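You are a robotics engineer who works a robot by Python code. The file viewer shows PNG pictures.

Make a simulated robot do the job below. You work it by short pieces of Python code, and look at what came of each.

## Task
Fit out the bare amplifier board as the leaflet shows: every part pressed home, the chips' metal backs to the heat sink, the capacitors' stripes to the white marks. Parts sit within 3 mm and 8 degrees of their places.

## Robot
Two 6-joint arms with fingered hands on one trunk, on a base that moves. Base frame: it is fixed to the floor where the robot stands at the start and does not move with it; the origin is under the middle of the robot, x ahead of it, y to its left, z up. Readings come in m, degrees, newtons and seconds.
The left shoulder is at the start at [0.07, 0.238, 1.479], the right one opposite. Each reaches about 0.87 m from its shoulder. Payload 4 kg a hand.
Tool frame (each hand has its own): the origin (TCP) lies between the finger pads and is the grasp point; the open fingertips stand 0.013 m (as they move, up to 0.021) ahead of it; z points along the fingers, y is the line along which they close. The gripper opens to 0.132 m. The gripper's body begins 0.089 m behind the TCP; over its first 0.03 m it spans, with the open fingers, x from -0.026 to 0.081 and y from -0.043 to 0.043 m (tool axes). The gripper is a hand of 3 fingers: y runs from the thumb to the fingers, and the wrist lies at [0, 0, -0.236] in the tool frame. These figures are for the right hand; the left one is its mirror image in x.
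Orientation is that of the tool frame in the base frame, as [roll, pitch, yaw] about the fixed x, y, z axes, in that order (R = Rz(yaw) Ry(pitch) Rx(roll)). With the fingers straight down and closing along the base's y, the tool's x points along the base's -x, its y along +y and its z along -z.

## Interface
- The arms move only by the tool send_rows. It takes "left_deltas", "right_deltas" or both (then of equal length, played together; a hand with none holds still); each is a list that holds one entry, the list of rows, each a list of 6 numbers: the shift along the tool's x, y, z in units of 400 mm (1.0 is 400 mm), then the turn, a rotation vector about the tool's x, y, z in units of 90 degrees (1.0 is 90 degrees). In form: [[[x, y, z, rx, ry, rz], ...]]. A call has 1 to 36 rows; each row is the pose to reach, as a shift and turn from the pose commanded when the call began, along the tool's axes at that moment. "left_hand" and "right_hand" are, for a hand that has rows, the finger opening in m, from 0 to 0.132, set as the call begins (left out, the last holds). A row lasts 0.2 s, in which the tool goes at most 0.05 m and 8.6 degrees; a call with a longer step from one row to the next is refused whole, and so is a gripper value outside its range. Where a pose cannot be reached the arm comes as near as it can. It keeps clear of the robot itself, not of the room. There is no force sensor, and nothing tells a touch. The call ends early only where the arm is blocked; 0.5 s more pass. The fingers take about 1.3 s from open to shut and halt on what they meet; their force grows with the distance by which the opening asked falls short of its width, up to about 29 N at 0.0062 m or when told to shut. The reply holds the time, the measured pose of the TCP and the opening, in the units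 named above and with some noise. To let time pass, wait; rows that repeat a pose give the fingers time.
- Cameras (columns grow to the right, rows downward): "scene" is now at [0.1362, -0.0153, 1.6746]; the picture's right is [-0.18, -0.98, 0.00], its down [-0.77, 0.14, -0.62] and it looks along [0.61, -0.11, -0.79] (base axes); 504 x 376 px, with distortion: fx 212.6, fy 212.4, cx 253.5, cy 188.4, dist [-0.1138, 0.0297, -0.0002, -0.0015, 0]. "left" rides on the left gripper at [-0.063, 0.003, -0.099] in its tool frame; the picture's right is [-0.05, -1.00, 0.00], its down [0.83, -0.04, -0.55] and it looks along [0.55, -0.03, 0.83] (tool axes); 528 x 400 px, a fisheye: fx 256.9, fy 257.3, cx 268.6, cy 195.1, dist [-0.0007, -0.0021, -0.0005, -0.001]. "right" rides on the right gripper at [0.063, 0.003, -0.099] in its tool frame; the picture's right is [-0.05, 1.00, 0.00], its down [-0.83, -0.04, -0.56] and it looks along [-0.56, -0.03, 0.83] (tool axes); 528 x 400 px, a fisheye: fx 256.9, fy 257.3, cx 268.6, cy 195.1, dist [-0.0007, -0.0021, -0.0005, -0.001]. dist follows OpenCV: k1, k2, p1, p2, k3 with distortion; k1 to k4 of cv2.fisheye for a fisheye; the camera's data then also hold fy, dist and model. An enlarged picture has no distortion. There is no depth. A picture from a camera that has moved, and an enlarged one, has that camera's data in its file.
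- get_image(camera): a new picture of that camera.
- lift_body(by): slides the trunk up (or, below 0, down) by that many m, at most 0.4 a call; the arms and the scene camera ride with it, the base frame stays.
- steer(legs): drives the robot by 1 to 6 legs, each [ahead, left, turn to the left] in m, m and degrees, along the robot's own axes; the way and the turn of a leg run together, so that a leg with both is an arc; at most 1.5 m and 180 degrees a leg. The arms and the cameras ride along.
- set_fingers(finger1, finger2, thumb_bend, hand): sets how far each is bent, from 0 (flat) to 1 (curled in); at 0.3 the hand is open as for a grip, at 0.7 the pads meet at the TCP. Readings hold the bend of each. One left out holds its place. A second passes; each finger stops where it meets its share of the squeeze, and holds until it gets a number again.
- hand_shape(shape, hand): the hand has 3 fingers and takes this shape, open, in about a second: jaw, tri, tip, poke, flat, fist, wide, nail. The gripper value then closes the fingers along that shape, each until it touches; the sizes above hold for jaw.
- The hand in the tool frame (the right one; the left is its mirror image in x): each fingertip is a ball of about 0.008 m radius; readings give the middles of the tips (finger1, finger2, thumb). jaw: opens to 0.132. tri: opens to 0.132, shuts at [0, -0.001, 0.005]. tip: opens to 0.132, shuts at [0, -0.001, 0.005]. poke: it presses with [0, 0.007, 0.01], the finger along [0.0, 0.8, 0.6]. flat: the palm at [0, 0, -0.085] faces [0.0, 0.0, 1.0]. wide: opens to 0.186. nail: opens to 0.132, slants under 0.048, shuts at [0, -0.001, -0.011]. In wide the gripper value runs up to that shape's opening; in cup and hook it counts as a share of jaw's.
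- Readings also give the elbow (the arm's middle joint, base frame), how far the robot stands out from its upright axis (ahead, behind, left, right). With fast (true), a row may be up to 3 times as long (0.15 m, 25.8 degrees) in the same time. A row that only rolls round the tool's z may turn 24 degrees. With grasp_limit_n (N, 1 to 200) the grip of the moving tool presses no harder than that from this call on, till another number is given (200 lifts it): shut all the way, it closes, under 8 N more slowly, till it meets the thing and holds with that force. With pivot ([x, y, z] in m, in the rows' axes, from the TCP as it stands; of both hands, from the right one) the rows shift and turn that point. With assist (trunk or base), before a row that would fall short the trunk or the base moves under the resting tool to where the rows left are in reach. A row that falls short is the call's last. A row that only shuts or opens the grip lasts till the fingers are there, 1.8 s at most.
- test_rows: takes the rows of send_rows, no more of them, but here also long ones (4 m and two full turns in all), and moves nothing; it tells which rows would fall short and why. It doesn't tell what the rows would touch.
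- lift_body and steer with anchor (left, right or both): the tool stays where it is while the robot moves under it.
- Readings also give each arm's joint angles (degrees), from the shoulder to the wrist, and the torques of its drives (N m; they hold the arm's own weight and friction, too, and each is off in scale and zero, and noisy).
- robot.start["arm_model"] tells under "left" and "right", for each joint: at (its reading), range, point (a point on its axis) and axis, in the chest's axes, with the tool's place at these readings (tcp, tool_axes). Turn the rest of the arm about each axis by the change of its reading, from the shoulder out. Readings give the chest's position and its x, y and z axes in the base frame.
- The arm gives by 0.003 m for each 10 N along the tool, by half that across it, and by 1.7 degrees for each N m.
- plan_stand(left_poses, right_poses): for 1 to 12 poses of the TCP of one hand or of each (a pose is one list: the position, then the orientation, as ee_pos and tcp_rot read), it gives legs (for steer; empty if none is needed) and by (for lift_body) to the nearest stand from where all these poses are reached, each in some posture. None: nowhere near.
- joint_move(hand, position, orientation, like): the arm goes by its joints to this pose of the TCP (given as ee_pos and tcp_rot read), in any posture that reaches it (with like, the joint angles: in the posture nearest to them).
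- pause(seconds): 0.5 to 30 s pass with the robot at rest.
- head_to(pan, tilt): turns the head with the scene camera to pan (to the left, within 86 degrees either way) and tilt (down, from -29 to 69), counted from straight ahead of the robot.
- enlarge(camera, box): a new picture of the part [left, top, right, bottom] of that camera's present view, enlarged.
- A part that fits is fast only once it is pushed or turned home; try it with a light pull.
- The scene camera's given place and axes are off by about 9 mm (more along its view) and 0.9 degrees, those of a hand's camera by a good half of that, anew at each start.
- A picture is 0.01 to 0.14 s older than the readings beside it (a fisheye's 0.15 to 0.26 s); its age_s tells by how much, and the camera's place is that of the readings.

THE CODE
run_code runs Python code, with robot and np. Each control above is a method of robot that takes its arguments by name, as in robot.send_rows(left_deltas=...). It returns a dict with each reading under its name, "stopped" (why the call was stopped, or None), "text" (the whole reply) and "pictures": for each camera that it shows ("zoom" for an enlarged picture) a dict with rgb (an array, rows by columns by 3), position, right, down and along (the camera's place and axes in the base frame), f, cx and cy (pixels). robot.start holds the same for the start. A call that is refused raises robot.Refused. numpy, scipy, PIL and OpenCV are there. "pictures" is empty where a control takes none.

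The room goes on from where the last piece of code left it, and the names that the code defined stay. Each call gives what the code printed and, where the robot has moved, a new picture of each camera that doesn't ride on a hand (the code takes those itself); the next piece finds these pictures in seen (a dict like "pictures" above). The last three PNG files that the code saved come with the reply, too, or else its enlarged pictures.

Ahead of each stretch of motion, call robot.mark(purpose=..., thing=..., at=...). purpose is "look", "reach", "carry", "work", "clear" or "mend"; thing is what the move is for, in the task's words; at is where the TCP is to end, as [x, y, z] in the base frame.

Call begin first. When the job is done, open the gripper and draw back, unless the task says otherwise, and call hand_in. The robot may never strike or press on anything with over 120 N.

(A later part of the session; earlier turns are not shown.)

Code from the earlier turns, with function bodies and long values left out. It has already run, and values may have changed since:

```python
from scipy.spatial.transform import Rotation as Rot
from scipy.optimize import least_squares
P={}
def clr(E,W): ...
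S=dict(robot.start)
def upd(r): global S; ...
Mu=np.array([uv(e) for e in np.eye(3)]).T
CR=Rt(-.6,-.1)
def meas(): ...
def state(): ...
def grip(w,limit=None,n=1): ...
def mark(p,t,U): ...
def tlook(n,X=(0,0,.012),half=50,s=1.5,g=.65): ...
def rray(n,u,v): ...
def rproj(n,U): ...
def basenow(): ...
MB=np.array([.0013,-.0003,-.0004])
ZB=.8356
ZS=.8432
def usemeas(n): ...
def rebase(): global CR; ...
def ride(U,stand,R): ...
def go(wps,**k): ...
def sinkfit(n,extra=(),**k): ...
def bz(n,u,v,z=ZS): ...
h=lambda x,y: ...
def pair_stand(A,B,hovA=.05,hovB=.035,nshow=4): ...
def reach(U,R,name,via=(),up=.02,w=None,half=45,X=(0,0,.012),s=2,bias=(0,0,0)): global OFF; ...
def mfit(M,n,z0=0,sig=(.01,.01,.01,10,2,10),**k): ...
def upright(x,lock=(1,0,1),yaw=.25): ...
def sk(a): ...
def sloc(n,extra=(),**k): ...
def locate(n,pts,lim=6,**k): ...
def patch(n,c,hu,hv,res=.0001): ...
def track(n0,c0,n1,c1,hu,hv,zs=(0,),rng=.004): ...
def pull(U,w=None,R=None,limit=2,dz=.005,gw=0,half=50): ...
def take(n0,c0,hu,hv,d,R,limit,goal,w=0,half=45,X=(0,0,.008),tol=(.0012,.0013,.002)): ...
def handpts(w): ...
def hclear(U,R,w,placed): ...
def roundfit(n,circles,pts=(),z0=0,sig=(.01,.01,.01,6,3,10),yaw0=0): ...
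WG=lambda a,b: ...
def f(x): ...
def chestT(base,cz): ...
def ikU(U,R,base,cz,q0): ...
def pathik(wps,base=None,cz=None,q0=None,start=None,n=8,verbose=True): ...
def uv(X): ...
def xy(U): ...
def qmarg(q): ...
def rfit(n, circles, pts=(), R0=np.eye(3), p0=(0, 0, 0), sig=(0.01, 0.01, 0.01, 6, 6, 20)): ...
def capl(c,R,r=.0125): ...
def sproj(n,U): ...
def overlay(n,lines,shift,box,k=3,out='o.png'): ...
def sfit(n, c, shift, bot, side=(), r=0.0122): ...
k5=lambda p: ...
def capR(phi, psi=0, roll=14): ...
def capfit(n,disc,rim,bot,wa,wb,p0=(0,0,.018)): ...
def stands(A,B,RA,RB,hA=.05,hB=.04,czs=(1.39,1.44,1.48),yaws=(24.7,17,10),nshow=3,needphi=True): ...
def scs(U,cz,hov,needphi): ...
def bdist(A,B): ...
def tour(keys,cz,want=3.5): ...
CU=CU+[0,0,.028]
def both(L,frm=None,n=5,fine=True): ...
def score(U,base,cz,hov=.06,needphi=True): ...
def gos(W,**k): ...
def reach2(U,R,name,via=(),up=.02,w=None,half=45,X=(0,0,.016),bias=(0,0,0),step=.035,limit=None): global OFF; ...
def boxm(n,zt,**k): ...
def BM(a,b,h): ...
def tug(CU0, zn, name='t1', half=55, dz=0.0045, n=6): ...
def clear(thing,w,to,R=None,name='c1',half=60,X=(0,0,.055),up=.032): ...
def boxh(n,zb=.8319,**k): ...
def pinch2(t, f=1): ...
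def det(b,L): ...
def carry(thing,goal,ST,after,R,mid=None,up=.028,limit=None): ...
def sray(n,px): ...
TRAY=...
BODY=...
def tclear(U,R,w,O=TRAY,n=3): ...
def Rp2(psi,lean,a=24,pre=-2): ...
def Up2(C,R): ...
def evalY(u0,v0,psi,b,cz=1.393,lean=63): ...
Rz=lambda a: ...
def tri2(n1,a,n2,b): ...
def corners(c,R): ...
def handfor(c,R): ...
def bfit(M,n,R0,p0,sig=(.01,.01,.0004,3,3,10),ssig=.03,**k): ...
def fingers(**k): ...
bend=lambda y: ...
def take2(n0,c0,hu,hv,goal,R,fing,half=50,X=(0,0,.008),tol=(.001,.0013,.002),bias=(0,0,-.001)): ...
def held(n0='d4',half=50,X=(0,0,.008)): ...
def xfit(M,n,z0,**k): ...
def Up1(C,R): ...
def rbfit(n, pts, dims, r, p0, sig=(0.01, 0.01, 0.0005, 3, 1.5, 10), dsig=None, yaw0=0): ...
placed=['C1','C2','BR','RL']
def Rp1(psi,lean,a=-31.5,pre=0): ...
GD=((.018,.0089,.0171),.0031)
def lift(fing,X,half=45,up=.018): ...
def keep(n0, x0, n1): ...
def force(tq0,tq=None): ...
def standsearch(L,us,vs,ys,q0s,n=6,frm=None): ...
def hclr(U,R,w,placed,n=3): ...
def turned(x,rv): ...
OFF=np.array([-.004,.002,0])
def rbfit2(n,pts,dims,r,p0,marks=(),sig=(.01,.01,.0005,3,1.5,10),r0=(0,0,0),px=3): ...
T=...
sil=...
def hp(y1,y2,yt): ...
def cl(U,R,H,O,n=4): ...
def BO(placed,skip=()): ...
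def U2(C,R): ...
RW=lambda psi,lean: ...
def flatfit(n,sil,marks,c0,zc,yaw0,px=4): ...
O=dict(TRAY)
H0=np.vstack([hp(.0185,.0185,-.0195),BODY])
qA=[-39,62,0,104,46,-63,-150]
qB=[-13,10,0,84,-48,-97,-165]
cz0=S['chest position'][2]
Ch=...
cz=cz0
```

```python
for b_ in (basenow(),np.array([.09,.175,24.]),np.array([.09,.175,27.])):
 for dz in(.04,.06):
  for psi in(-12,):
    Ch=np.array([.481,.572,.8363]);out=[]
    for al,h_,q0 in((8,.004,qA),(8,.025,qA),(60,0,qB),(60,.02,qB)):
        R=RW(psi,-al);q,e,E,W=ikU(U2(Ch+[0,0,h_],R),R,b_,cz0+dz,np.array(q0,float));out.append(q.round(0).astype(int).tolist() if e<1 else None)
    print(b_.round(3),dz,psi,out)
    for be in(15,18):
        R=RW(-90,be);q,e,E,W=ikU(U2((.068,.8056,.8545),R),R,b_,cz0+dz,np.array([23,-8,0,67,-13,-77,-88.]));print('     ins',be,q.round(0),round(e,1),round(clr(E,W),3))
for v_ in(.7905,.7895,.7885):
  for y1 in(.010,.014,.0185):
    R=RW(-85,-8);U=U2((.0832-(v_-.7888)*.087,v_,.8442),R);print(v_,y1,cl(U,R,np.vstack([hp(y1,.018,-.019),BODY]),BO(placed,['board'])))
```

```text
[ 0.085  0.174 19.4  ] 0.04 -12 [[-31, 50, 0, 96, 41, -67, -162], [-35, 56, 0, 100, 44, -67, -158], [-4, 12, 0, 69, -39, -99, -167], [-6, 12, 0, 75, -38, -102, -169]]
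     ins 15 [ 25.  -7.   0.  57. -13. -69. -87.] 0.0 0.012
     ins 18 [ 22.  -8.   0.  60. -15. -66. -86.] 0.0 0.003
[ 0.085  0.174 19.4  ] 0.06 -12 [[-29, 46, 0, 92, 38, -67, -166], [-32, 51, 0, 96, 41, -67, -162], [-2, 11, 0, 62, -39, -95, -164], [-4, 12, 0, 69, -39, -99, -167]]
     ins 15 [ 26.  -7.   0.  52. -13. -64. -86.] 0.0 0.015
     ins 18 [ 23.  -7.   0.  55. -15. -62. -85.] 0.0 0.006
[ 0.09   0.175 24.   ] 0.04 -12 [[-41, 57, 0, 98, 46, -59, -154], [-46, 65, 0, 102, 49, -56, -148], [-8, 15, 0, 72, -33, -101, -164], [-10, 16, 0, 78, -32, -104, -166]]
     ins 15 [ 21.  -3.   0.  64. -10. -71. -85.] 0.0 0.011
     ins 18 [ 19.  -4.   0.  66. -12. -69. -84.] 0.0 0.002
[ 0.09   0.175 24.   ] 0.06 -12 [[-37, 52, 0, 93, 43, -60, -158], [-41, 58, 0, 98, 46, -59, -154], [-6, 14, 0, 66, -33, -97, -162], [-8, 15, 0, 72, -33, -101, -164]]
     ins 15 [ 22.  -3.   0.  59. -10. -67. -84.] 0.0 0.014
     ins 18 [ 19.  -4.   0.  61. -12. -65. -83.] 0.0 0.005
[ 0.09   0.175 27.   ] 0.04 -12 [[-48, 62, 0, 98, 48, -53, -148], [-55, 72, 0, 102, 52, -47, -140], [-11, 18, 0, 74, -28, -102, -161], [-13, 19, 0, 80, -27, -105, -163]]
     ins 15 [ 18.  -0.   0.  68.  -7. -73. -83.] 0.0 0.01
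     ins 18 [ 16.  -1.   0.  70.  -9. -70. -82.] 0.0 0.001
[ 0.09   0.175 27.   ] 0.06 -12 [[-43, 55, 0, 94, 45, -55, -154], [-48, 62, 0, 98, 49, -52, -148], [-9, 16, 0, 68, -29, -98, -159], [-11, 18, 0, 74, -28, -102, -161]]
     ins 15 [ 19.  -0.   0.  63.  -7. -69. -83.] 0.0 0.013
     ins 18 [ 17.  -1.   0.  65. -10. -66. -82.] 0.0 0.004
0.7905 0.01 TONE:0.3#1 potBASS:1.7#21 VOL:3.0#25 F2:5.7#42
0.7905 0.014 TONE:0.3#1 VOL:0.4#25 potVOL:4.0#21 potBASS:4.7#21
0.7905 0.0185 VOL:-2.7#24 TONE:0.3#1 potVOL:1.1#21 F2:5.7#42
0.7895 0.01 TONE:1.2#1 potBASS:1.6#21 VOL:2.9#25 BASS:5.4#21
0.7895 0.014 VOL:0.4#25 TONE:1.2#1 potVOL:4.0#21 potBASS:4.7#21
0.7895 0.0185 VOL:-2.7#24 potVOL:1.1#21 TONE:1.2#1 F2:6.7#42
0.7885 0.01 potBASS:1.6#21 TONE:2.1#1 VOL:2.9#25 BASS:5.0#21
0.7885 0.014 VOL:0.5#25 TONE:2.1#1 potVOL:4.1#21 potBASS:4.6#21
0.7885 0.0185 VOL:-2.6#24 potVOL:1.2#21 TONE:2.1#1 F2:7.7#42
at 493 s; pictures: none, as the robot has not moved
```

```python
cz=cz0
def pathclear(W,H,O,n=8):
    U0,R0=CU+OFF,CR;res=[]
    for U1,R1 in W:
        d=Rot.from_matrix(R1@R0.T).as_rotvec()
        for t in np.linspace(0,1,n+1)[1:]:
            s=cl(np.array(U0)*(1-t)+np.array(U1)*t,Rot.from_rotvec(d*t).as_matrix()@R0,H,O,1);res.append((float(s.split(':')[1].split('#')[0]),s))
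        U0,R0=U1,R1
    return sorted(res)[:3]
rebase();OFF=P['m1']['T']-CU;print(OFF)
Cp=np.array([.0831,.7895,.8442]);Rk=RW(-85,-8);Uk=U2(Cp,Rk)
H1=np.vstack([hp(.011,.018,-.019),BODY]);W=[(Uk+[0,0,.026],Rk),(Uk+[0,0,.013],Rk)]
print(pathclear(W,H1,BO(placed)));pathik([(a-OFF,b) for a,b in W],n=4)
mark('mend','fallen green capacitor',Uk)
fingers(finger1=.687,finger2=.644,thumb_bend=.646)
gos([(a-OFF,b) for a,b in W],blend=.01,hold=2,step=.012)
tlook('m2',X=(0,0,.014),s=2,half=55);usemeas('m2');P['m2']['T']=meas()[0]+MB;print(P['m2']['T'],S['right_fingertips'])
```

```text
[ 0.0007 -0.0005 -0.0004]
[(7.9, 'BASS:7.9#21'), (8.6, 'clip2:8.6#5'), (8.7, 'BASS:8.7#21')]
 at [0.085 0.785 0.876] q [ 40.  -3.   0.  45.   0. -93. -95.] err 0.0 clr 0.064 elbow [0.196 0.528 1.166]
 at [0.085 0.785 0.863] q [ 41.  -3.   0.  41.   0. -90. -95.] err 0.0 clr 0.059 elbow [0.195 0.531 1.17 ]
 min [  38.   -3.    0.   41.    0.  -93. -122.] max [ 41.  -0.   0.  49.  10. -88. -95.] maxstep 9.0 err 0.0 clr 0.059
tips [[0.0126, 0.0121, 0.0054], [-0.0115, 0.0179, 0.005], [-0.0003, -0.0187, 0.0039]] [0.68, 0.64, 0.64] w 0.0177 t 493.7
cmd [0.0846 0.7851 0.8629] meas-cmd mm [-1.6  0.9  0.7] ang [-63.19  -6.73  -5.33] w 0.0177 q [39.9, -3.2, 0.0, 43.1, -0.3, -90.9, -95.1] t 498.5
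[0.0843 0.7857 0.8631] [[0.0126, 0.0121, 0.0054], [-0.0115, 0.0179, 0.005], [-0.0003, -0.0187, 0.0039]]
at 498 s; pictures: scene, m2.png
```

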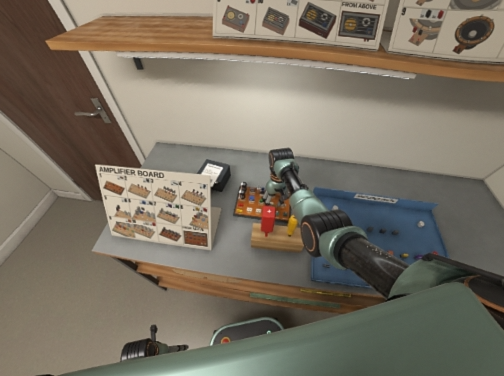

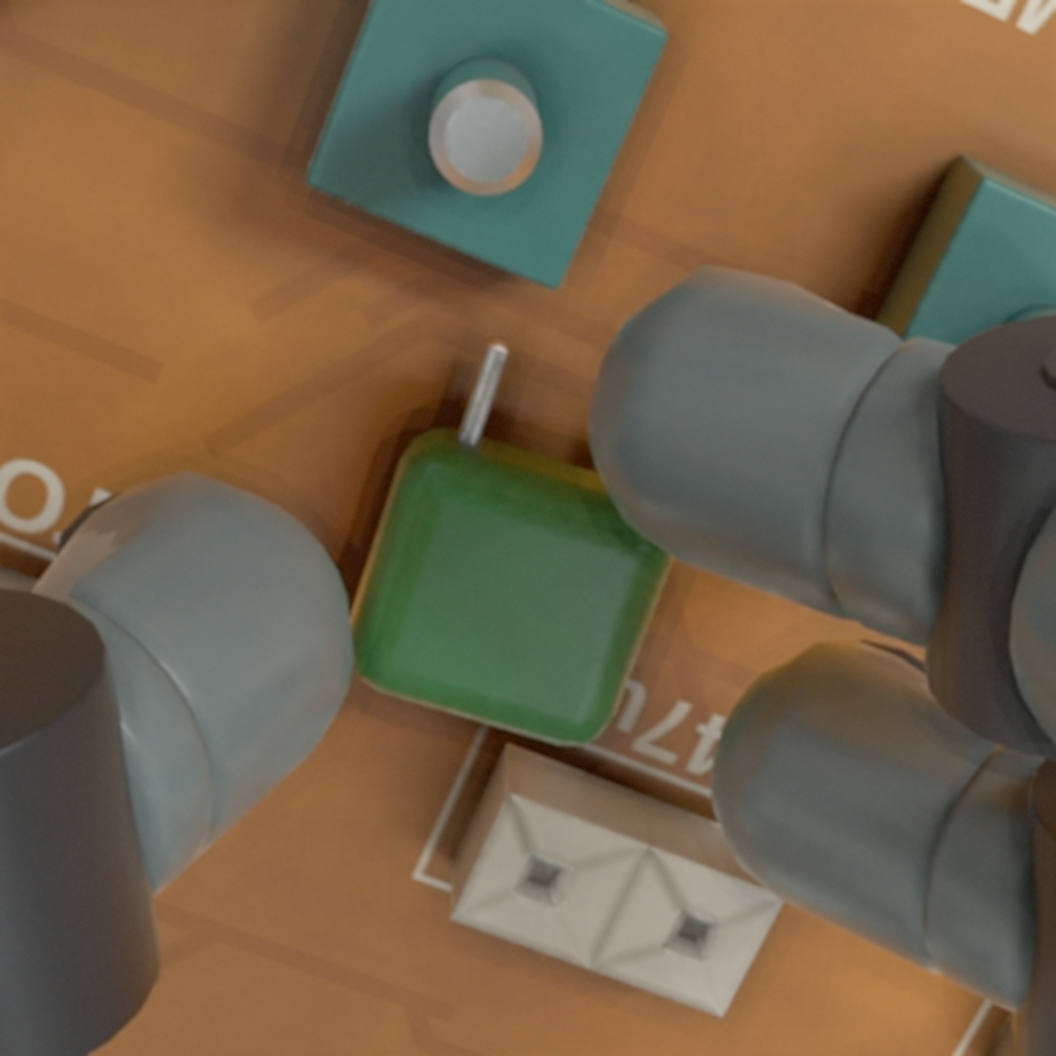

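```python
T=locate('m2',[((.0801,.8122,ZB),(417,877)),((.0781,.8105,ZS),(451,918)),((.0781,.8006,ZS),(513,794)),((.0585,.8105,ZS),(722,1017)),((.0874,.7693,.8405),(557,289)),((.1033,.7693,.8405),(306,185)),((.0963,.7617,.8526),(486,135))])
sil=[(352,625),(356,670),(380,690),(450,714),(555,745),(585,742),(608,720),(640,635),(668,565),(597,472),(500,441),(440,429),(412,442),(385,520)]
xf=flatfit('m2',sil,[((.0053,0,-.015),(499,350))],(.083,.789),.8401,5)
print(np.array(S['right_fingertips'])@(Mu@P['m2']['CR']).T+T)
```

```text
m2 TCP in board frame [0.0839 0.7847 0.8624] minus reading [-0.3 -1.  -0.7] minus cmd [-0.6 -0.4 -0.5] rms 6.1
Traceback (most recent call last):
  File "code290", line 1, in <module>
    T=locate('m2',[((.0801,.8122,ZB),(417,877)),((.0781,.8105,ZS),(451,918)),((.0781,.8006,ZS),(513,794)),((.0585,.8105,ZS),(722,1017)),((.0874,.7693,.8405),(557,289)),((.1033,.7693,.8405),(306,185)),((.0963,.7617,.8526),(486,135))])
  File "code89", line 5, in locate
    assert e<lim,('bad fit',(rproj(n,M-T)-I).round(0));return T
           ^^^^^
AssertionError: ('bad fit', array([[-4.,  1.],
       [-3.,  2.],
       [-6.,  1.],
       [-7., -0.],
       [11., -4.],
       [13., -7.],
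       [-5.,  6.]]))
at 498 s; pictures: none, as the robot has not moved
```

```python
T=locate('m2',[((.0801,.8122,ZB),(417,877)),((.0781,.8105,ZS),(451,918)),((.0781,.8006,ZS),(513,794)),((.0585,.8105,ZS),(722,1017)),((.0963,.7617,.8526),(486,135))])
for z in(.8405,.842,.8432): print(z,bz('m1',736,459,z),bz('m2',557,289,z),bz('m1',612,232,z),bz('m2',306,185,z))
sil=[(352,625),(356,670),(380,690),(450,714),(555,745),(585,742),(608,720),(640,635),(668,565),(597,472),(500,441),(440,429),(412,442),(385,520)]
xf=flatfit('m2',sil,[((.0053,0,-.015),(499,350))],(.083,.789),.8401,5)
print(np.array(S['right_fingertips'])@(Mu@P['m2']['CR']).T+T)
```

```text
m2 TCP in board frame [0.0841 0.7852 0.8619] minus reading [-0.2 -0.5 -1.2] minus cmd [-0.5  0.1 -1. ] rms 1.1
0.8405 [0.0874 0.7693] [0.0881 0.7701] [0.1033 0.7693] [0.104  0.7703]
0.842 [0.088  0.7694] [0.0883 0.7698] [0.1037 0.7694] [0.104 0.77 ]
0.8432 [0.0885 0.7695] [0.0884 0.7696] [0.104  0.7694] [0.104  0.7698]
m2 centre [0.0833 0.7888] yaw 4.9 scale 0.979 rms 0.12 [ 4. -4.]
[[0.079  0.7679 0.8588]
 [0.063  0.7866 0.8563]
 [0.1007 0.7932 0.8571]]
at 498 s; pictures: none, as the robot has not moved
```

```python
d=np.array([.0011,-.0011,-.0132])
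gos([CU+d*[1,1,.35],CU+d],step=.005,blend=.003,hold=2)
tlook('m3',X=(0,0,.008),s=2,half=55);usemeas('m3');P['m3']['T']=meas()[0]+MB;print(P['m3']['T'],S['right_fingertips'],S['right_joint torques'])
```

```text
cmd [0.0857 0.784  0.8497] meas-cmd mm [-1.8  0.2  2.1] ang [-63.13  -6.65  -5.23] w 0.0166 q [40.0, -3.0, 0.0, 40.6, -0.2, -88.3, -95.2] t 500.3
[0.0851 0.7839 0.8513] [[0.0126, 0.0121, 0.0054], [-0.0113, 0.0173, 0.0049], [0.0, -0.0182, 0.003]] [10.41, -0.26, 0.25, 4.79, 0.28, -0.29, -0.01]
at 500 s; pictures: scene, m3.png
```

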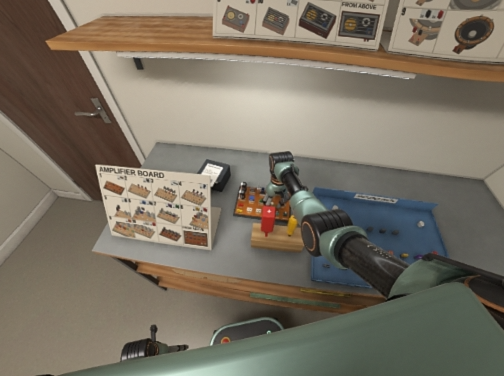

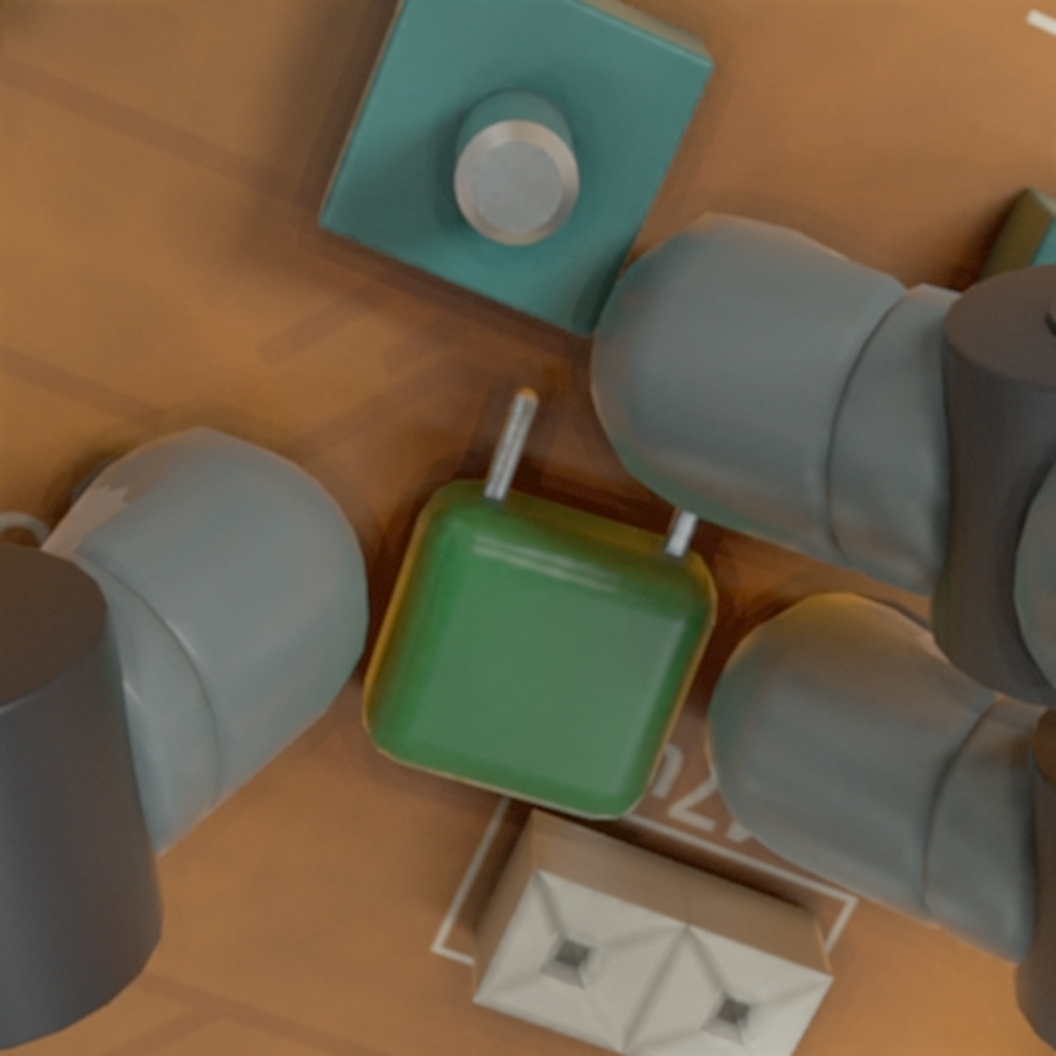

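```python
T=locate('m3',[((.0801,.8122,ZB),(436,950)),((.0781,.8105,ZS),(473,1000)),((.0781,.8006,ZS),(539,869)),((.0585,.8006,ZS),(832,978)),((.0567,.7985,ZB),(854,901)),((.0963,.7617,.8526),(517,182))])
print(np.array(S['right_fingertips'])@(Mu@P['m3']['CR']).T+T)
fingers(finger2=.670,thumb_bend=.671)
tlook('m4',X=(0,0,.008),s=2,half=55);usemeas('m4');P['m4']['T']=T
print(np.array(S['right_fingertips'])@(Mu@P['m4']['CR']).T+T)
```

```text
m3 TCP in board frame [0.0863 0.7832 0.8497] minus reading [ 1.2 -0.7 -1.7] minus cmd [ 0.7 -0.7 -0. ] rms 1.2
[[0.0813 0.7659 0.8465]
 [0.0659 0.7848 0.8442]
 [0.1026 0.791  0.8458]]
tips [[0.0126, 0.0121, 0.0054], [-0.0116, 0.0064, 0.0035], [0.0002, -0.0224, 0.002]] [0.68, 0.71, 0.6] w 0.0209 t 501.6
[[0.0813 0.7659 0.8465]
 [0.0755 0.7901 0.845 ]
 [0.1065 0.7928 0.8466]]
at 502 s; pictures: scene, m4.png
```

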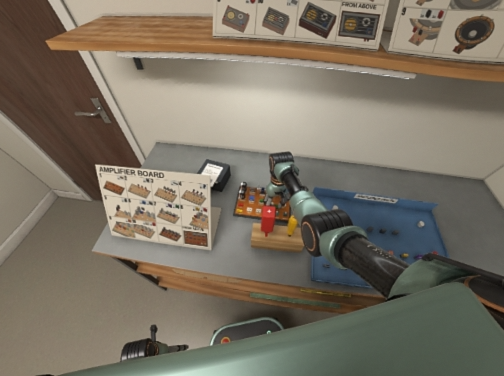

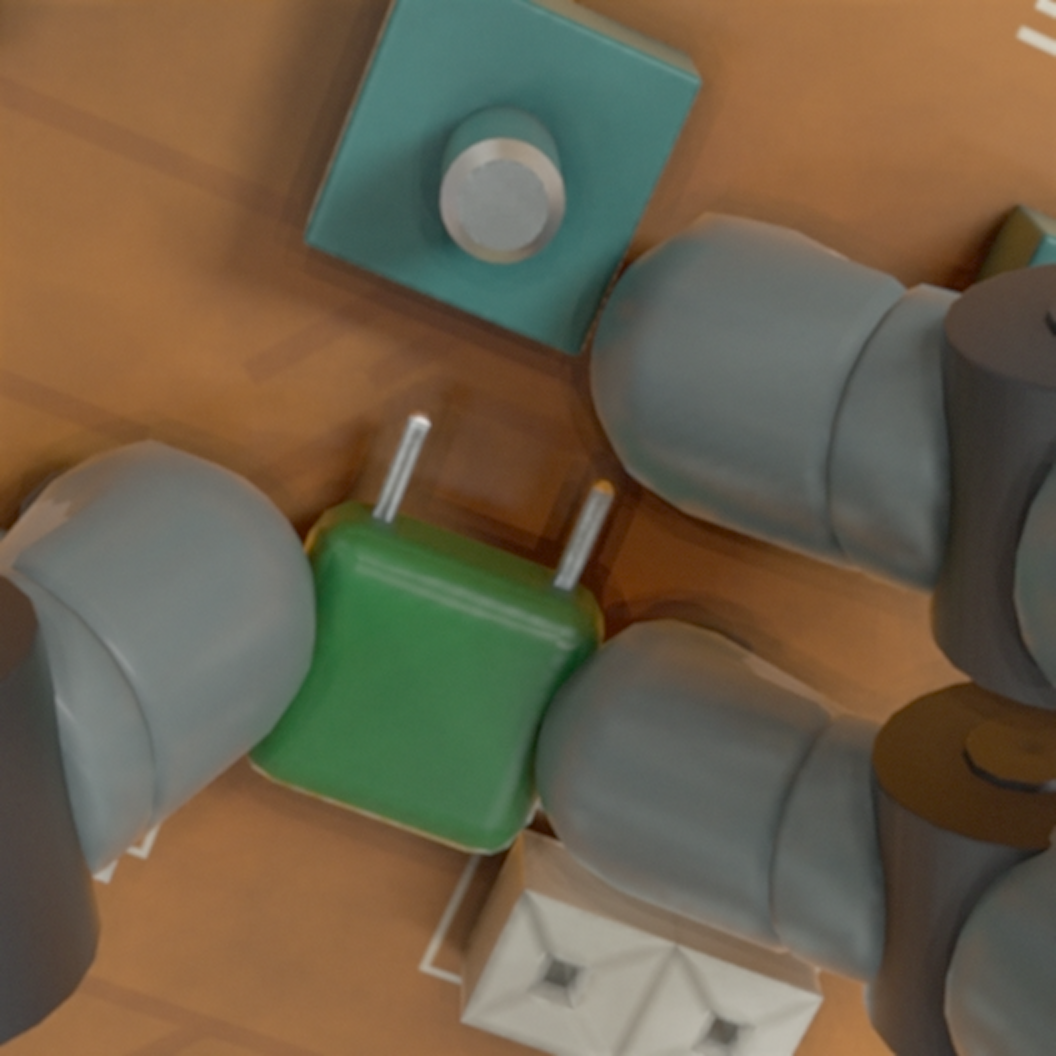

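```python
gos([CU+[0,0,.012]],n=4,hold=1);print(S['right_fingertips'],S['right_bend'])
tlook('m5',X=(0,0,.008),s=2,half=55);usemeas('m5');P['m5']['T']=meas()[0]+MB
```

```text
cmd [0.0857 0.784  0.8617] meas-cmd mm [-1.4  0.   0.8] ang [-63.15  -6.77  -5.29] w 0.0078 q [39.2, -3.1, 0.0, 44.2, -0.2, -91.2, -95.2] t 503.1
[[0.0126, 0.0121, 0.0054], [-0.0114, 0.0083, 0.0049], [0.0, -0.0073, 0.0014]] [0.68, 0.7, 0.68]
at 503 s; pictures: scene, m5.png
```

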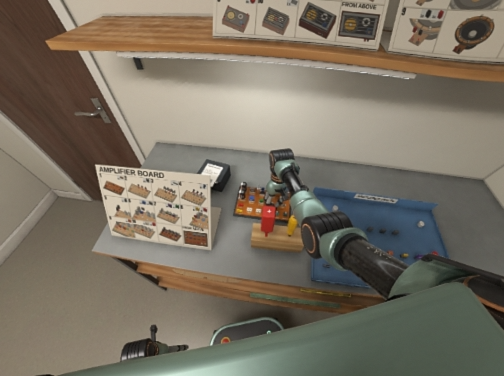

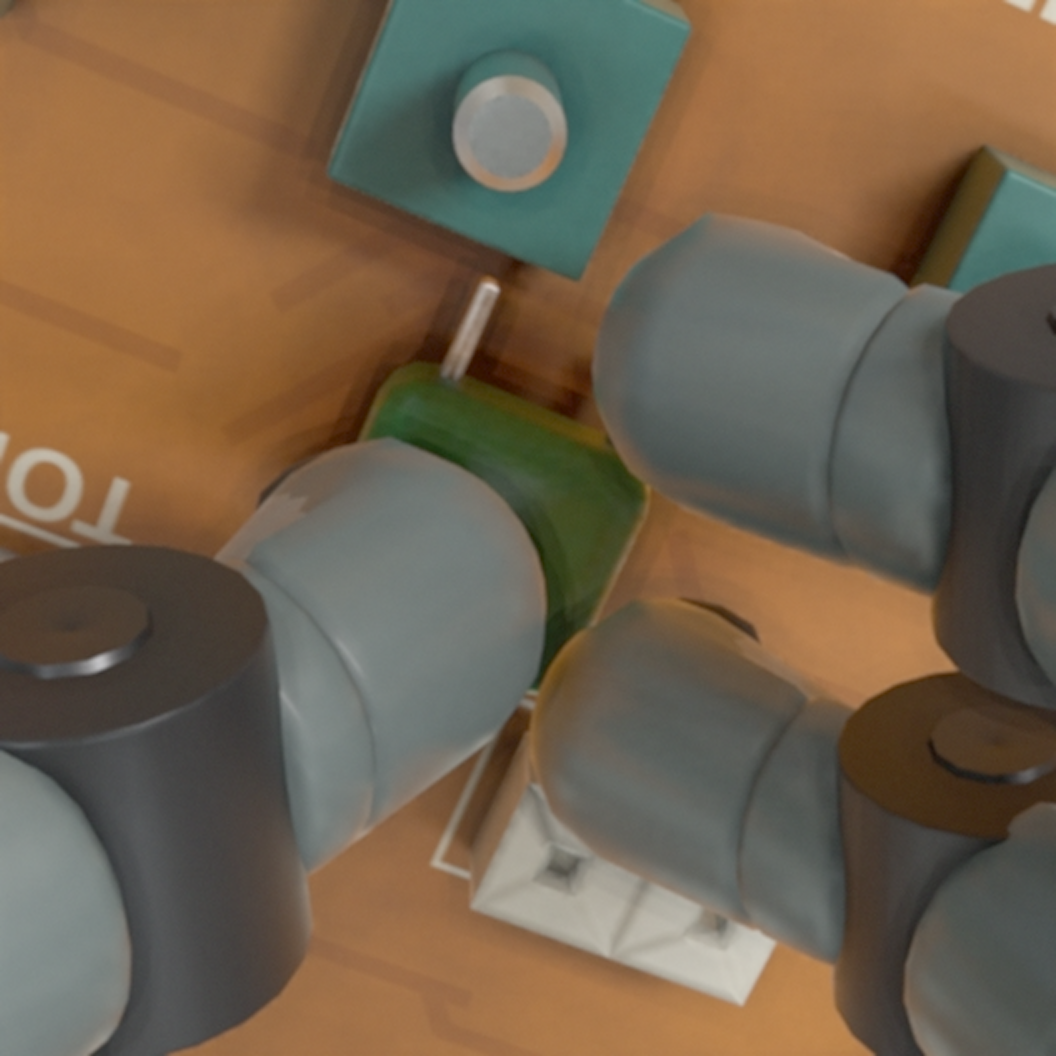

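```python
grip(.020,limit=4)
fingers(finger1=.687)
tlook('m6',X=(0,0,.014),s=2,half=55);usemeas('m6');P['m6']['T']=meas()[0]+MB;print(P['m6']['T'])
```

```text
cmd [0.0857 0.784  0.8617] meas-cmd mm [-1.3  0.1  0.7] ang [-63.16  -6.77  -5.3 ] w 0.0194 q [39.2, -3.1, 0.0, 44.2, -0.2, -91.2, -95.2] t 503.7
tips [[0.0119, 0.0179, 0.0055], [-0.0128, 0.0173, 0.0051], [0.0, -0.0189, 0.0043]] [0.64, 0.64, 0.64]
tips [[0.0123, 0.013, 0.0057], [-0.0123, 0.0177, 0.005], [0.0, -0.0189, 0.0043]] [0.67, 0.64, 0.64] w 0.0189 t 504.9
[0.0857 0.7838 0.862 ]
at 505 s; pictures: scene, m6.png
```

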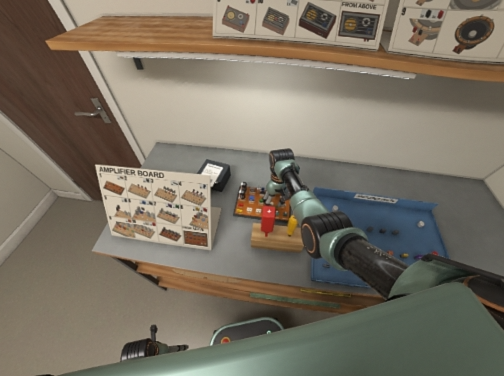

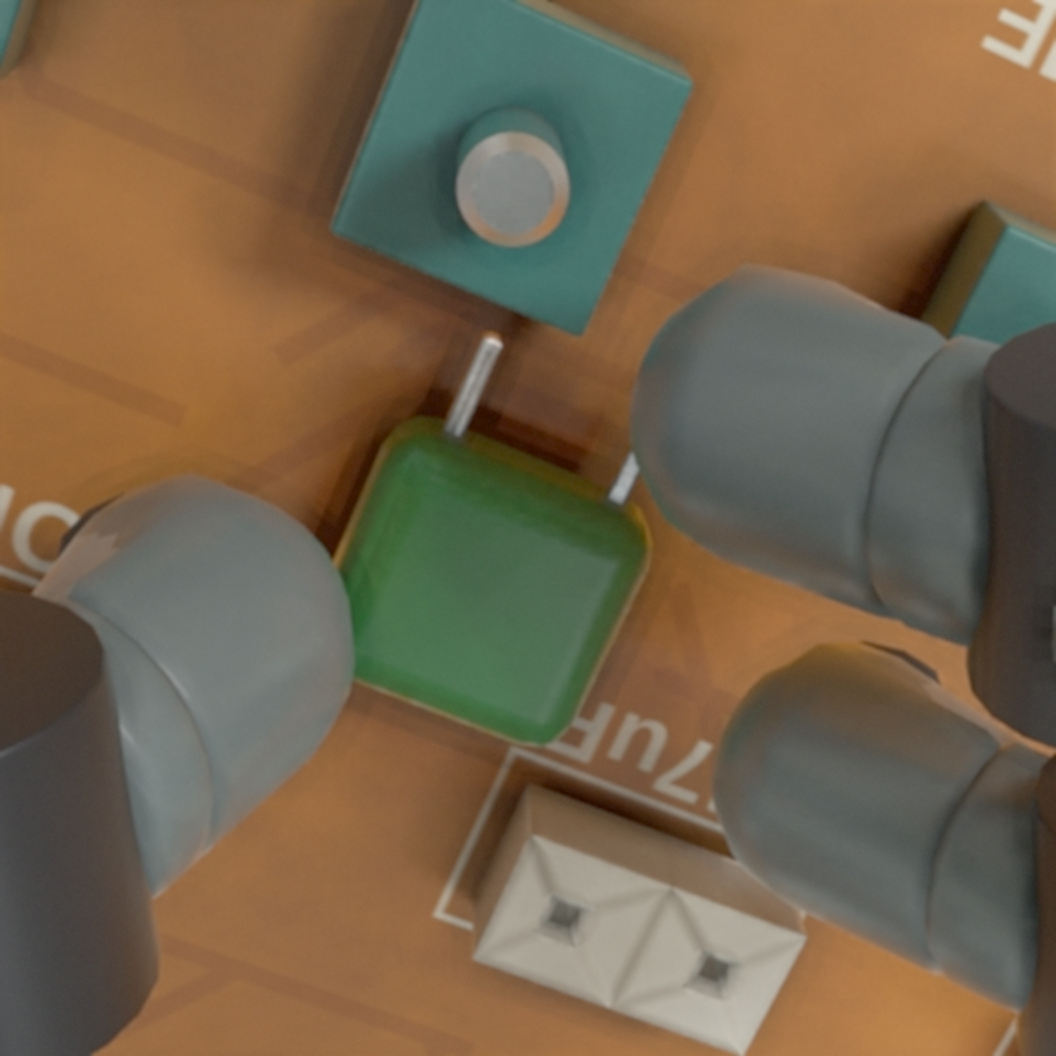

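```python
T=locate('m6',[((.0801,.8122,ZB),(437,913)),((.0781,.8105,ZS),(473,958)),((.0781,.8006,ZS),(534,835)),((.0585,.8006,ZS),(806,938)),((.0963,.7617,.8526),(513,188)),((.0885,.7695,ZS),(582,335)),((.104,.7695,ZS),(331,232))])
sil=[(335,562),(357,682),(430,713),(515,745),(545,742),(570,720),(610,640),(645,570),(651,540),(638,508),(560,467),(480,433),(418,417),(393,432),(365,495)]
xf=flatfit('m6',sil,[((.0053,0,-.015),(492,341))],(.085,.787),.8401,1)
tp=np.array([[.012,.0145,.005],[-.012,.0177,.005],[0,-.0188,.0042]]);print(tp@(Mu@P['m6']['CR']).T+T)
tc=np.array([[-.012,.0147,.005],[0,-.0158,.0042]])@(Mu@P['m6']['CR']).T+T;print(tc,tc.mean(0),np.degrees(np.arctan2(*(tc[1]-tc[0])[1::-1])))
print(P['m3']['CU'],P['m3']['T'],CU)
```

```text
m6 TCP in board frame [0.0864 0.7833 0.8612] minus reading [ 0.7 -0.5 -0.8] minus cmd [ 0.8 -0.7 -0.5] rms 1.4
m6 centre [0.0875 0.7871] yaw -0.6 scale 0.984 rms 0.11 [ 6. -3.]
[[0.0789 0.7655 0.8585]
 [0.0653 0.7853 0.8555]
 [0.1033 0.7911 0.8561]]
[[0.068  0.7866 0.8553]
 [0.1006 0.7897 0.8562]] [0.0843 0.7882 0.8558] 5.463186446415736
[0.0857 0.784  0.8497] [0.0863 0.7832 0.8497] [0.0857 0.784  0.8617]
at 505 s; pictures: none, as the robot has not moved
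```

```python
Dz=Rot.from_euler('z',-5.5,degrees=True).as_matrix();Rn=Mu.T@Dz@Mu@CR
mid=tc.mean(0)-T;Un=CU+(np.array([.0875,.7876,0])-(T+Dz@mid))*[1,1,0];Un[2]=.8502;print(Un-CU)
gos([(np.array([Un[0],Un[1],.857]),Rn),(Un,Rn)],step=.005,blend=.003,hold=2)
tlook('m7',X=(0,0,.008),s=2,half=55);usemeas('m7');P['m7']['T']=meas()[0]+MB;print(P['m7']['T'],S['right_fingertips'],S['right_joint torques'])
```

```text
[ 0.0027 -0.0008 -0.0115]
cmd [0.0884 0.7832 0.8502] meas-cmd mm [-0.5  0.8  1. ] ang [-68.52  -7.25  -4.96] w 0.0178 q [39.3, -2.3, 0.0, 42.0, 1.2, -88.9, -90.4] t 507.4
[0.0892 0.7837 0.8508] [[0.0114, 0.012, 0.0046], [-0.0123, 0.0177, 0.005], [0.0, -0.0189, 0.0043]] [11.46, -0.48, 0.26, 5.44, 0.09, -0.23, 0.04]
at 507 s; pictures: scene, m7.png
```

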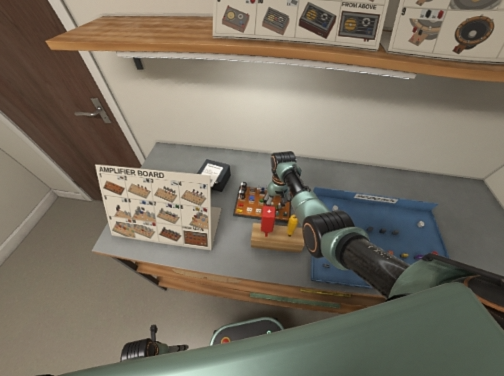

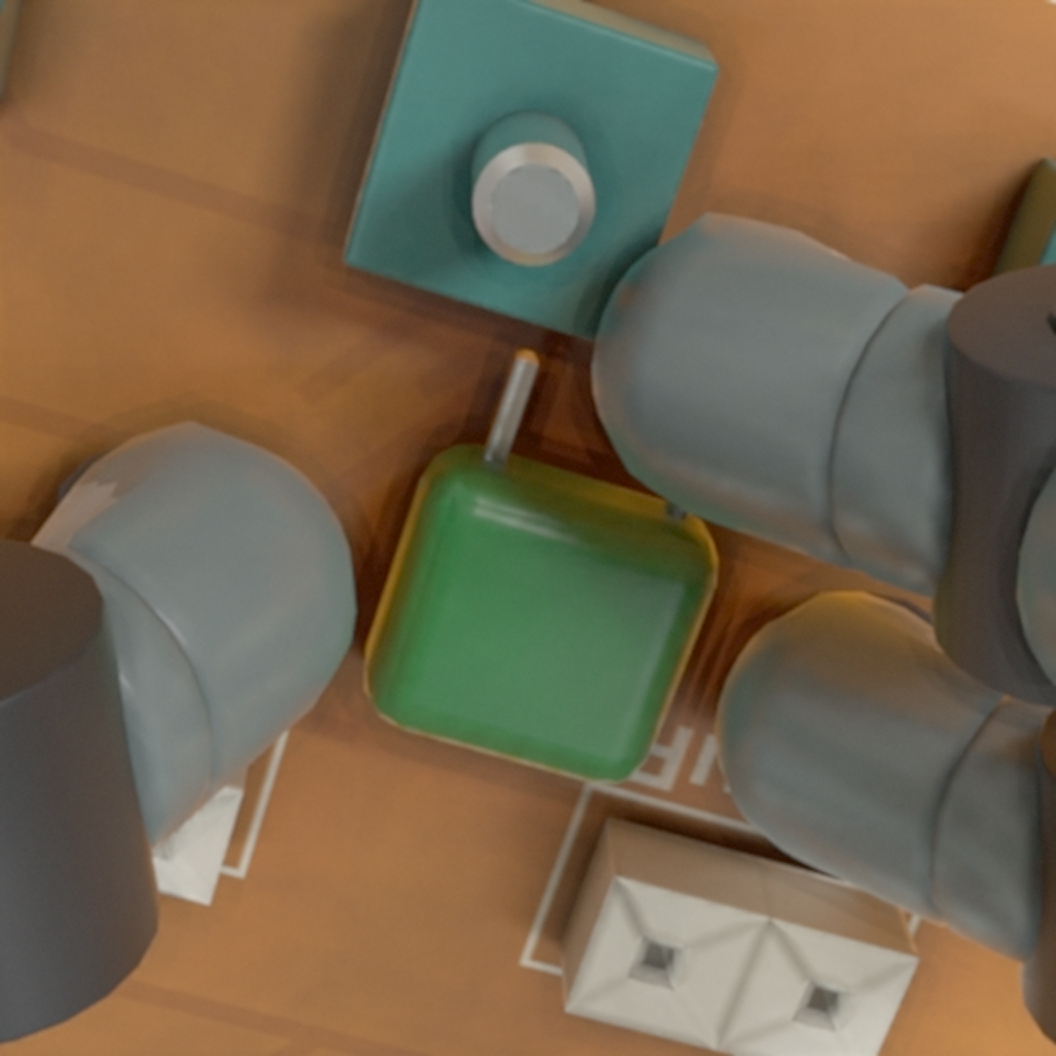

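```python
T=locate('m7',[((.0801,.8122,ZB),(524,963)),((.0781,.8105,ZS),(564,1011)),((.0781,.8006,ZS),(619,877)),((.0585,.8006,ZS),(918,957)),((.0963,.7617,.8526),(533,205)),((.104,.7695,ZS),(344,262))])
print(np.array([[-.012,.0147,.005],[0,-.0158,.0042]])@(Mu@P['m7']['CR']).T+T)
fingers(finger2=.668,thumb_bend=.669)
tlook('m8',X=(0,0,.008),s=2,half=55);usemeas('m8');P['m8']['T']=T
```

```text
m7 TCP in board frame [0.0895 0.7831 0.8505] minus reading [ 0.4 -0.6 -0.3] minus cmd [ 1.1 -0.1  0.3] rms 1.4
[[0.0715 0.7881 0.8448]
 [0.1042 0.7882 0.8456]]
tips [[0.0114, 0.012, 0.0046], [-0.012, 0.0152, 0.0063], [0.0, -0.015, 0.0038]] [0.68, 0.66, 0.67] w 0.0144 t 508.6
at 509 s; pictures: scene, m8.png
```

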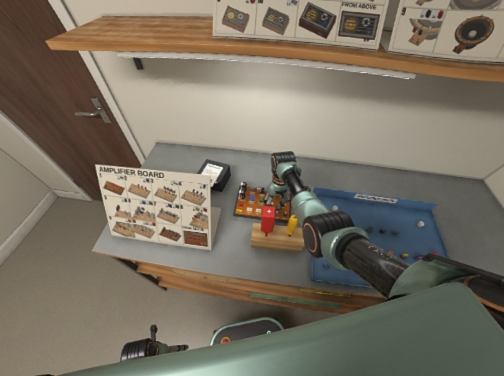

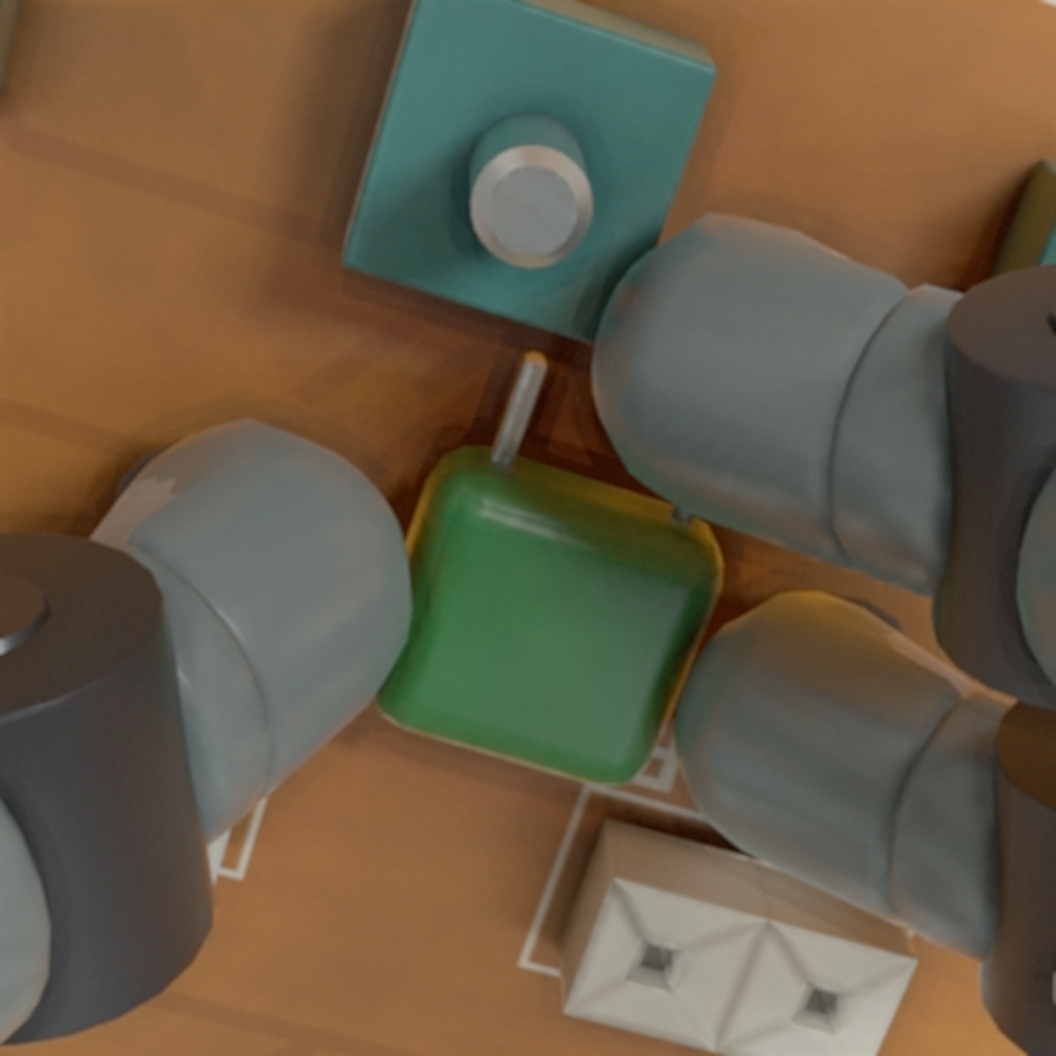

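```python
fingers(finger2=.678,thumb_bend=.673)
tlook('m9',X=(0,0,.008),s=2,half=55);usemeas('m9');P['m9']['T']=T
```

```text
tips [[0.0114, 0.012, 0.0046], [-0.0121, 0.0159, 0.0053], [-0.0007, -0.0137, 0.0034]] [0.68, 0.65, 0.67] w 0.0124 t 509.6
at 510 s; pictures: scene, m9.png
```

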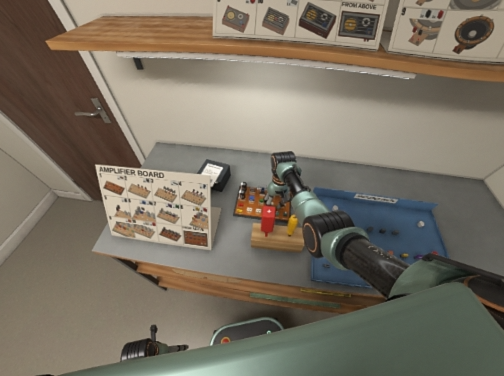

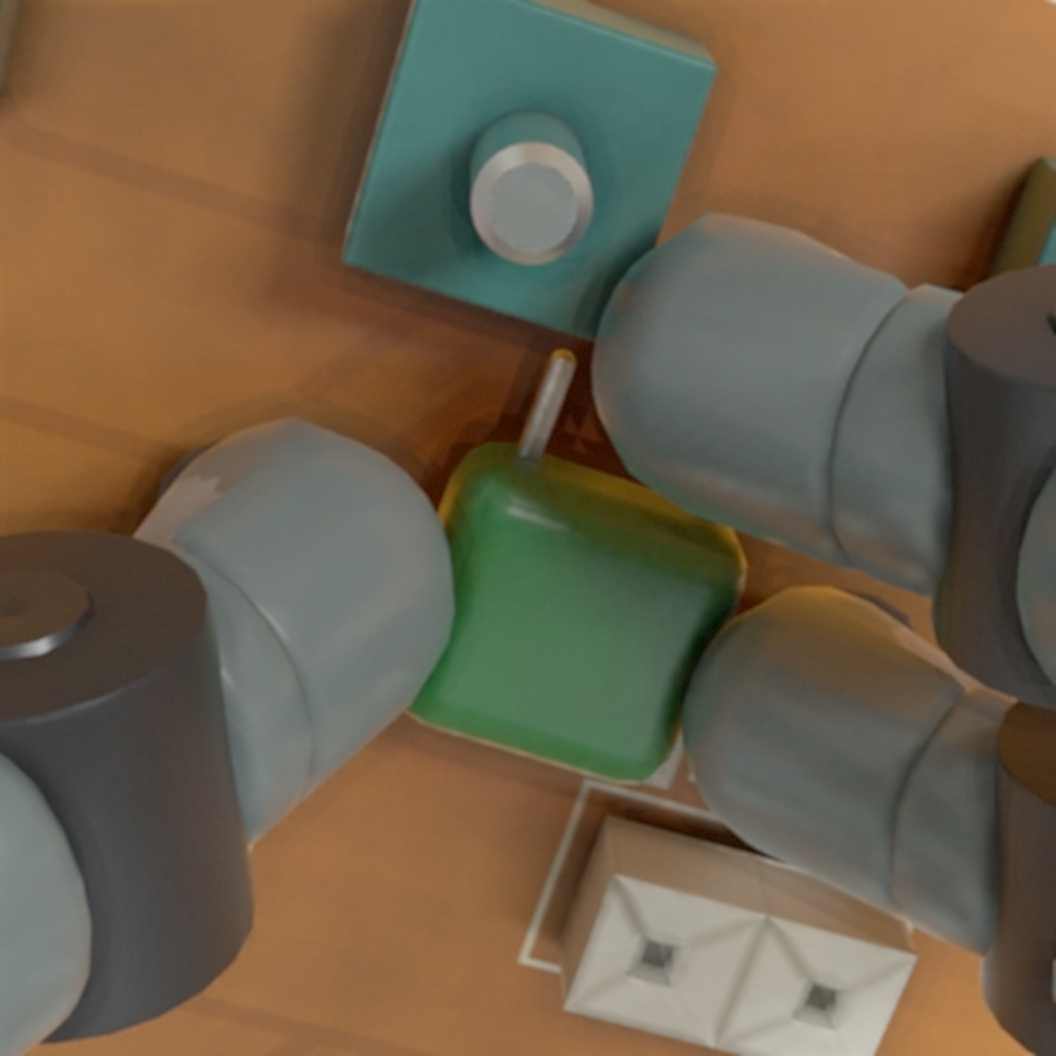

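```python
gos([CU+[0,0,.013]],n=4,hold=1);print(S['right_fingertips'],S['right_bend'])
tlook('m10',X=(0,0,.008),s=2,half=55);usemeas('m10');P['m10']['T']=meas()[0]+MB
```

```text
cmd [0.0884 0.7832 0.8632] meas-cmd mm [-1.9 -0.1  1.8] ang [-68.52  -7.29  -4.89] w 0.0123 q [38.1, -2.6, 0.0, 46.4, 1.0, -92.2, -90.3] t 510.9
[[0.0114, 0.012, 0.0046], [-0.0121, 0.0159, 0.0053], [-0.0007, -0.0137, 0.0034]] [0.68, 0.65, 0.67]
at 511 s; pictures: scene, m10.png
```

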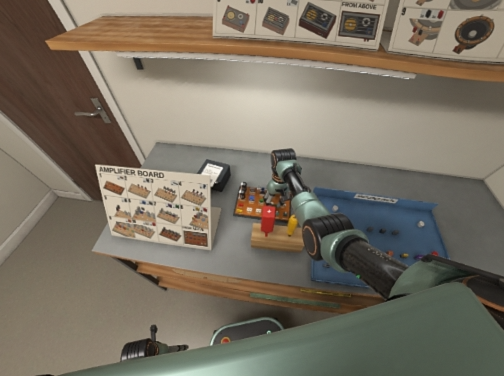

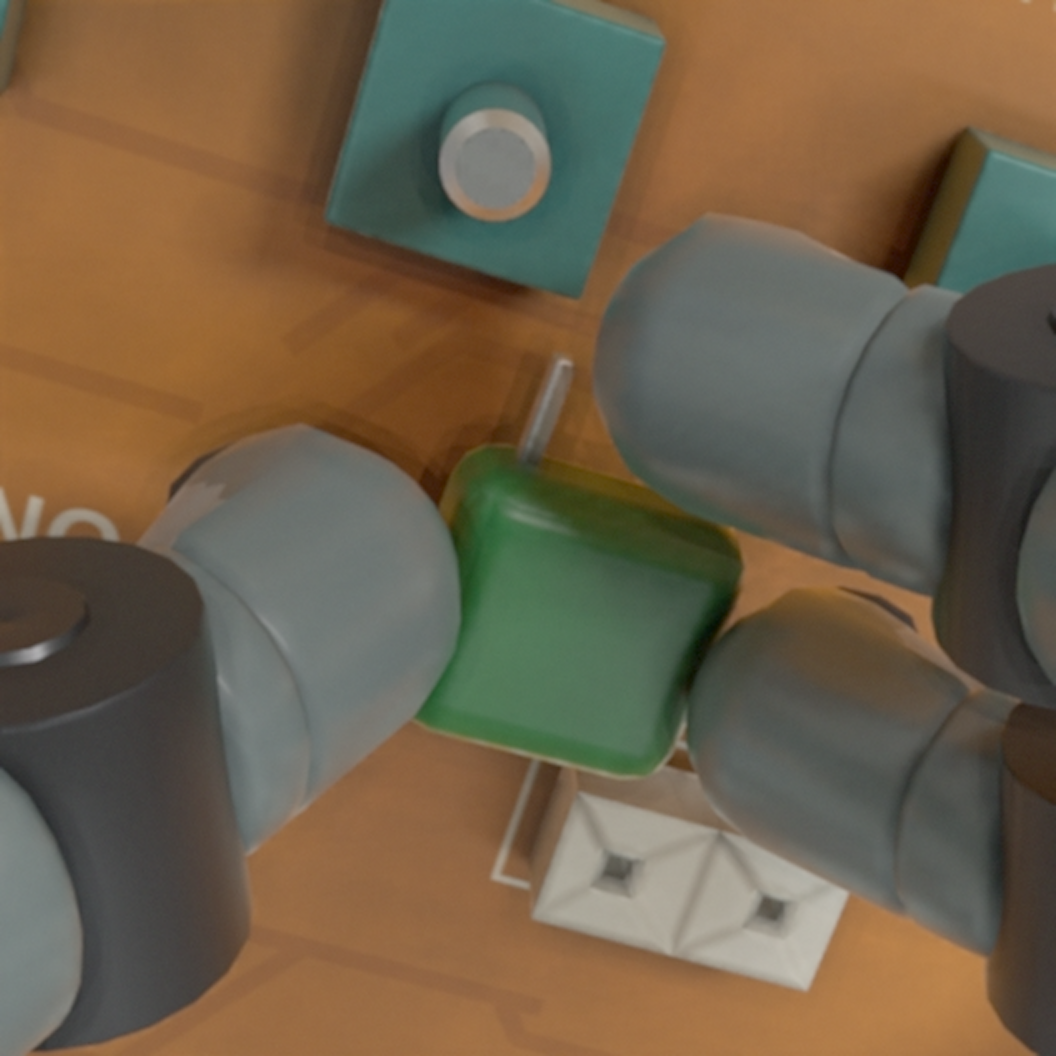

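```python
Rs=Mu.T@Rot.from_euler('z',77,degrees=True).as_matrix()@Mu@CR;crel=Rot.from_euler('z',77,degrees=True).apply([-.003,.004,-.0104])
Uh=np.array([.483,.572,.8483])-crel;OFF=np.array([-.001,.001,0])
W=[(np.array([.25,.76,.925]),Rp2(-55,-8,a=21.5,pre=0)),(Uh+[-.02,.02,.035],Rs),(Uh,Rs)]
pathik([(a-OFF,b) for a,b in W],n=4,cz=cz0+.06,start=(CU+[0,0,.06],CR),q0=[45,-3,0,35,0,-85,-90])
Oall={**BO(placed),**{k:v for k,v in TRAY.items() if k not in('gA','gB')}}
_c=CU.copy();CU=CU+[0,0,.06];print(pathclear(W,np.vstack([hp(.012,.016,-.014),BODY]),Oall));CU=_c
mark('mend','fallen green capacitor to a tray holder',Uh)
r=upd(robot.lift_body(by=.06));CU=CU+[0,0,S['chest position'][2]-cz0];state();cz=S['chest position'][2];print(cz,S['right_fingertips'])
gos([(a-OFF,b) for a,b in W],blend=.04,hold=2,step=.035)
tlook('m11',X=(0,0,.016),s=2,half=55);usemeas('m11');P['m11']['T']=meas()[0]+MB;print(P['m11']['T'],S['right_fingertips'])
```

```text
at [0.251 0.759 0.925] q [  22.   13.    0.   70.    9. -100. -132.] err 0.0 clr 0.137 elbow [0.307 0.478 1.175]
 at [0.469 0.593 0.894] q [ -29.   52.    0.   99.   42.  -73. -158.] err 0.0 clr 0.254 elbow [0.548 0.338 1.267]
 at [0.489 0.573 0.859] q [ -30.   49.    0.   94.   40.  -67. -162.] err 0.0 clr 0.265 elbow [0.541 0.323 1.257]
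 min [ -30.    1.    0.   53.    2. -100. -162.] max [  34.   52.    0.   99.   42.  -67. -101.] maxstep 15.0 err 0.0 clr 0.114
[(16.2, 'h3:16.2#42'), (19.4, 'h3:19.4#42'), (23.0, 'h3:23.0#42')]
cmd [0.0884 0.7832 0.9235] meas-cmd mm [-1.4 -0.5  1.4] ang [-68.5   -7.3   -4.93] w 0.0123 q [38.0, -2.5, 0.0, 46.6, 1.1, -92.3, -90.3] t 512.2
1.4527 [[0.0114, 0.012, 0.0046], [-0.0121, 0.0159, 0.0053], [-0.0007, -0.0137, 0.0034]]
cmd [0.4886 0.573  0.8587] meas-cmd mm [-1.   3.6  3. ] ang [ 8.04 -2.57 -7.48] w 0.0123 q [-30.7, 49.6, 0.0, 95.2, 40.8, -67.8, -161.4] t 516.7
[0.4889 0.5763 0.8613] [[0.0114, 0.012, 0.0046], [-0.0121, 0.0159, 0.0053], [-0.0007, -0.0137, 0.0034]]
at 517 s; pictures: scene, m11.png
```

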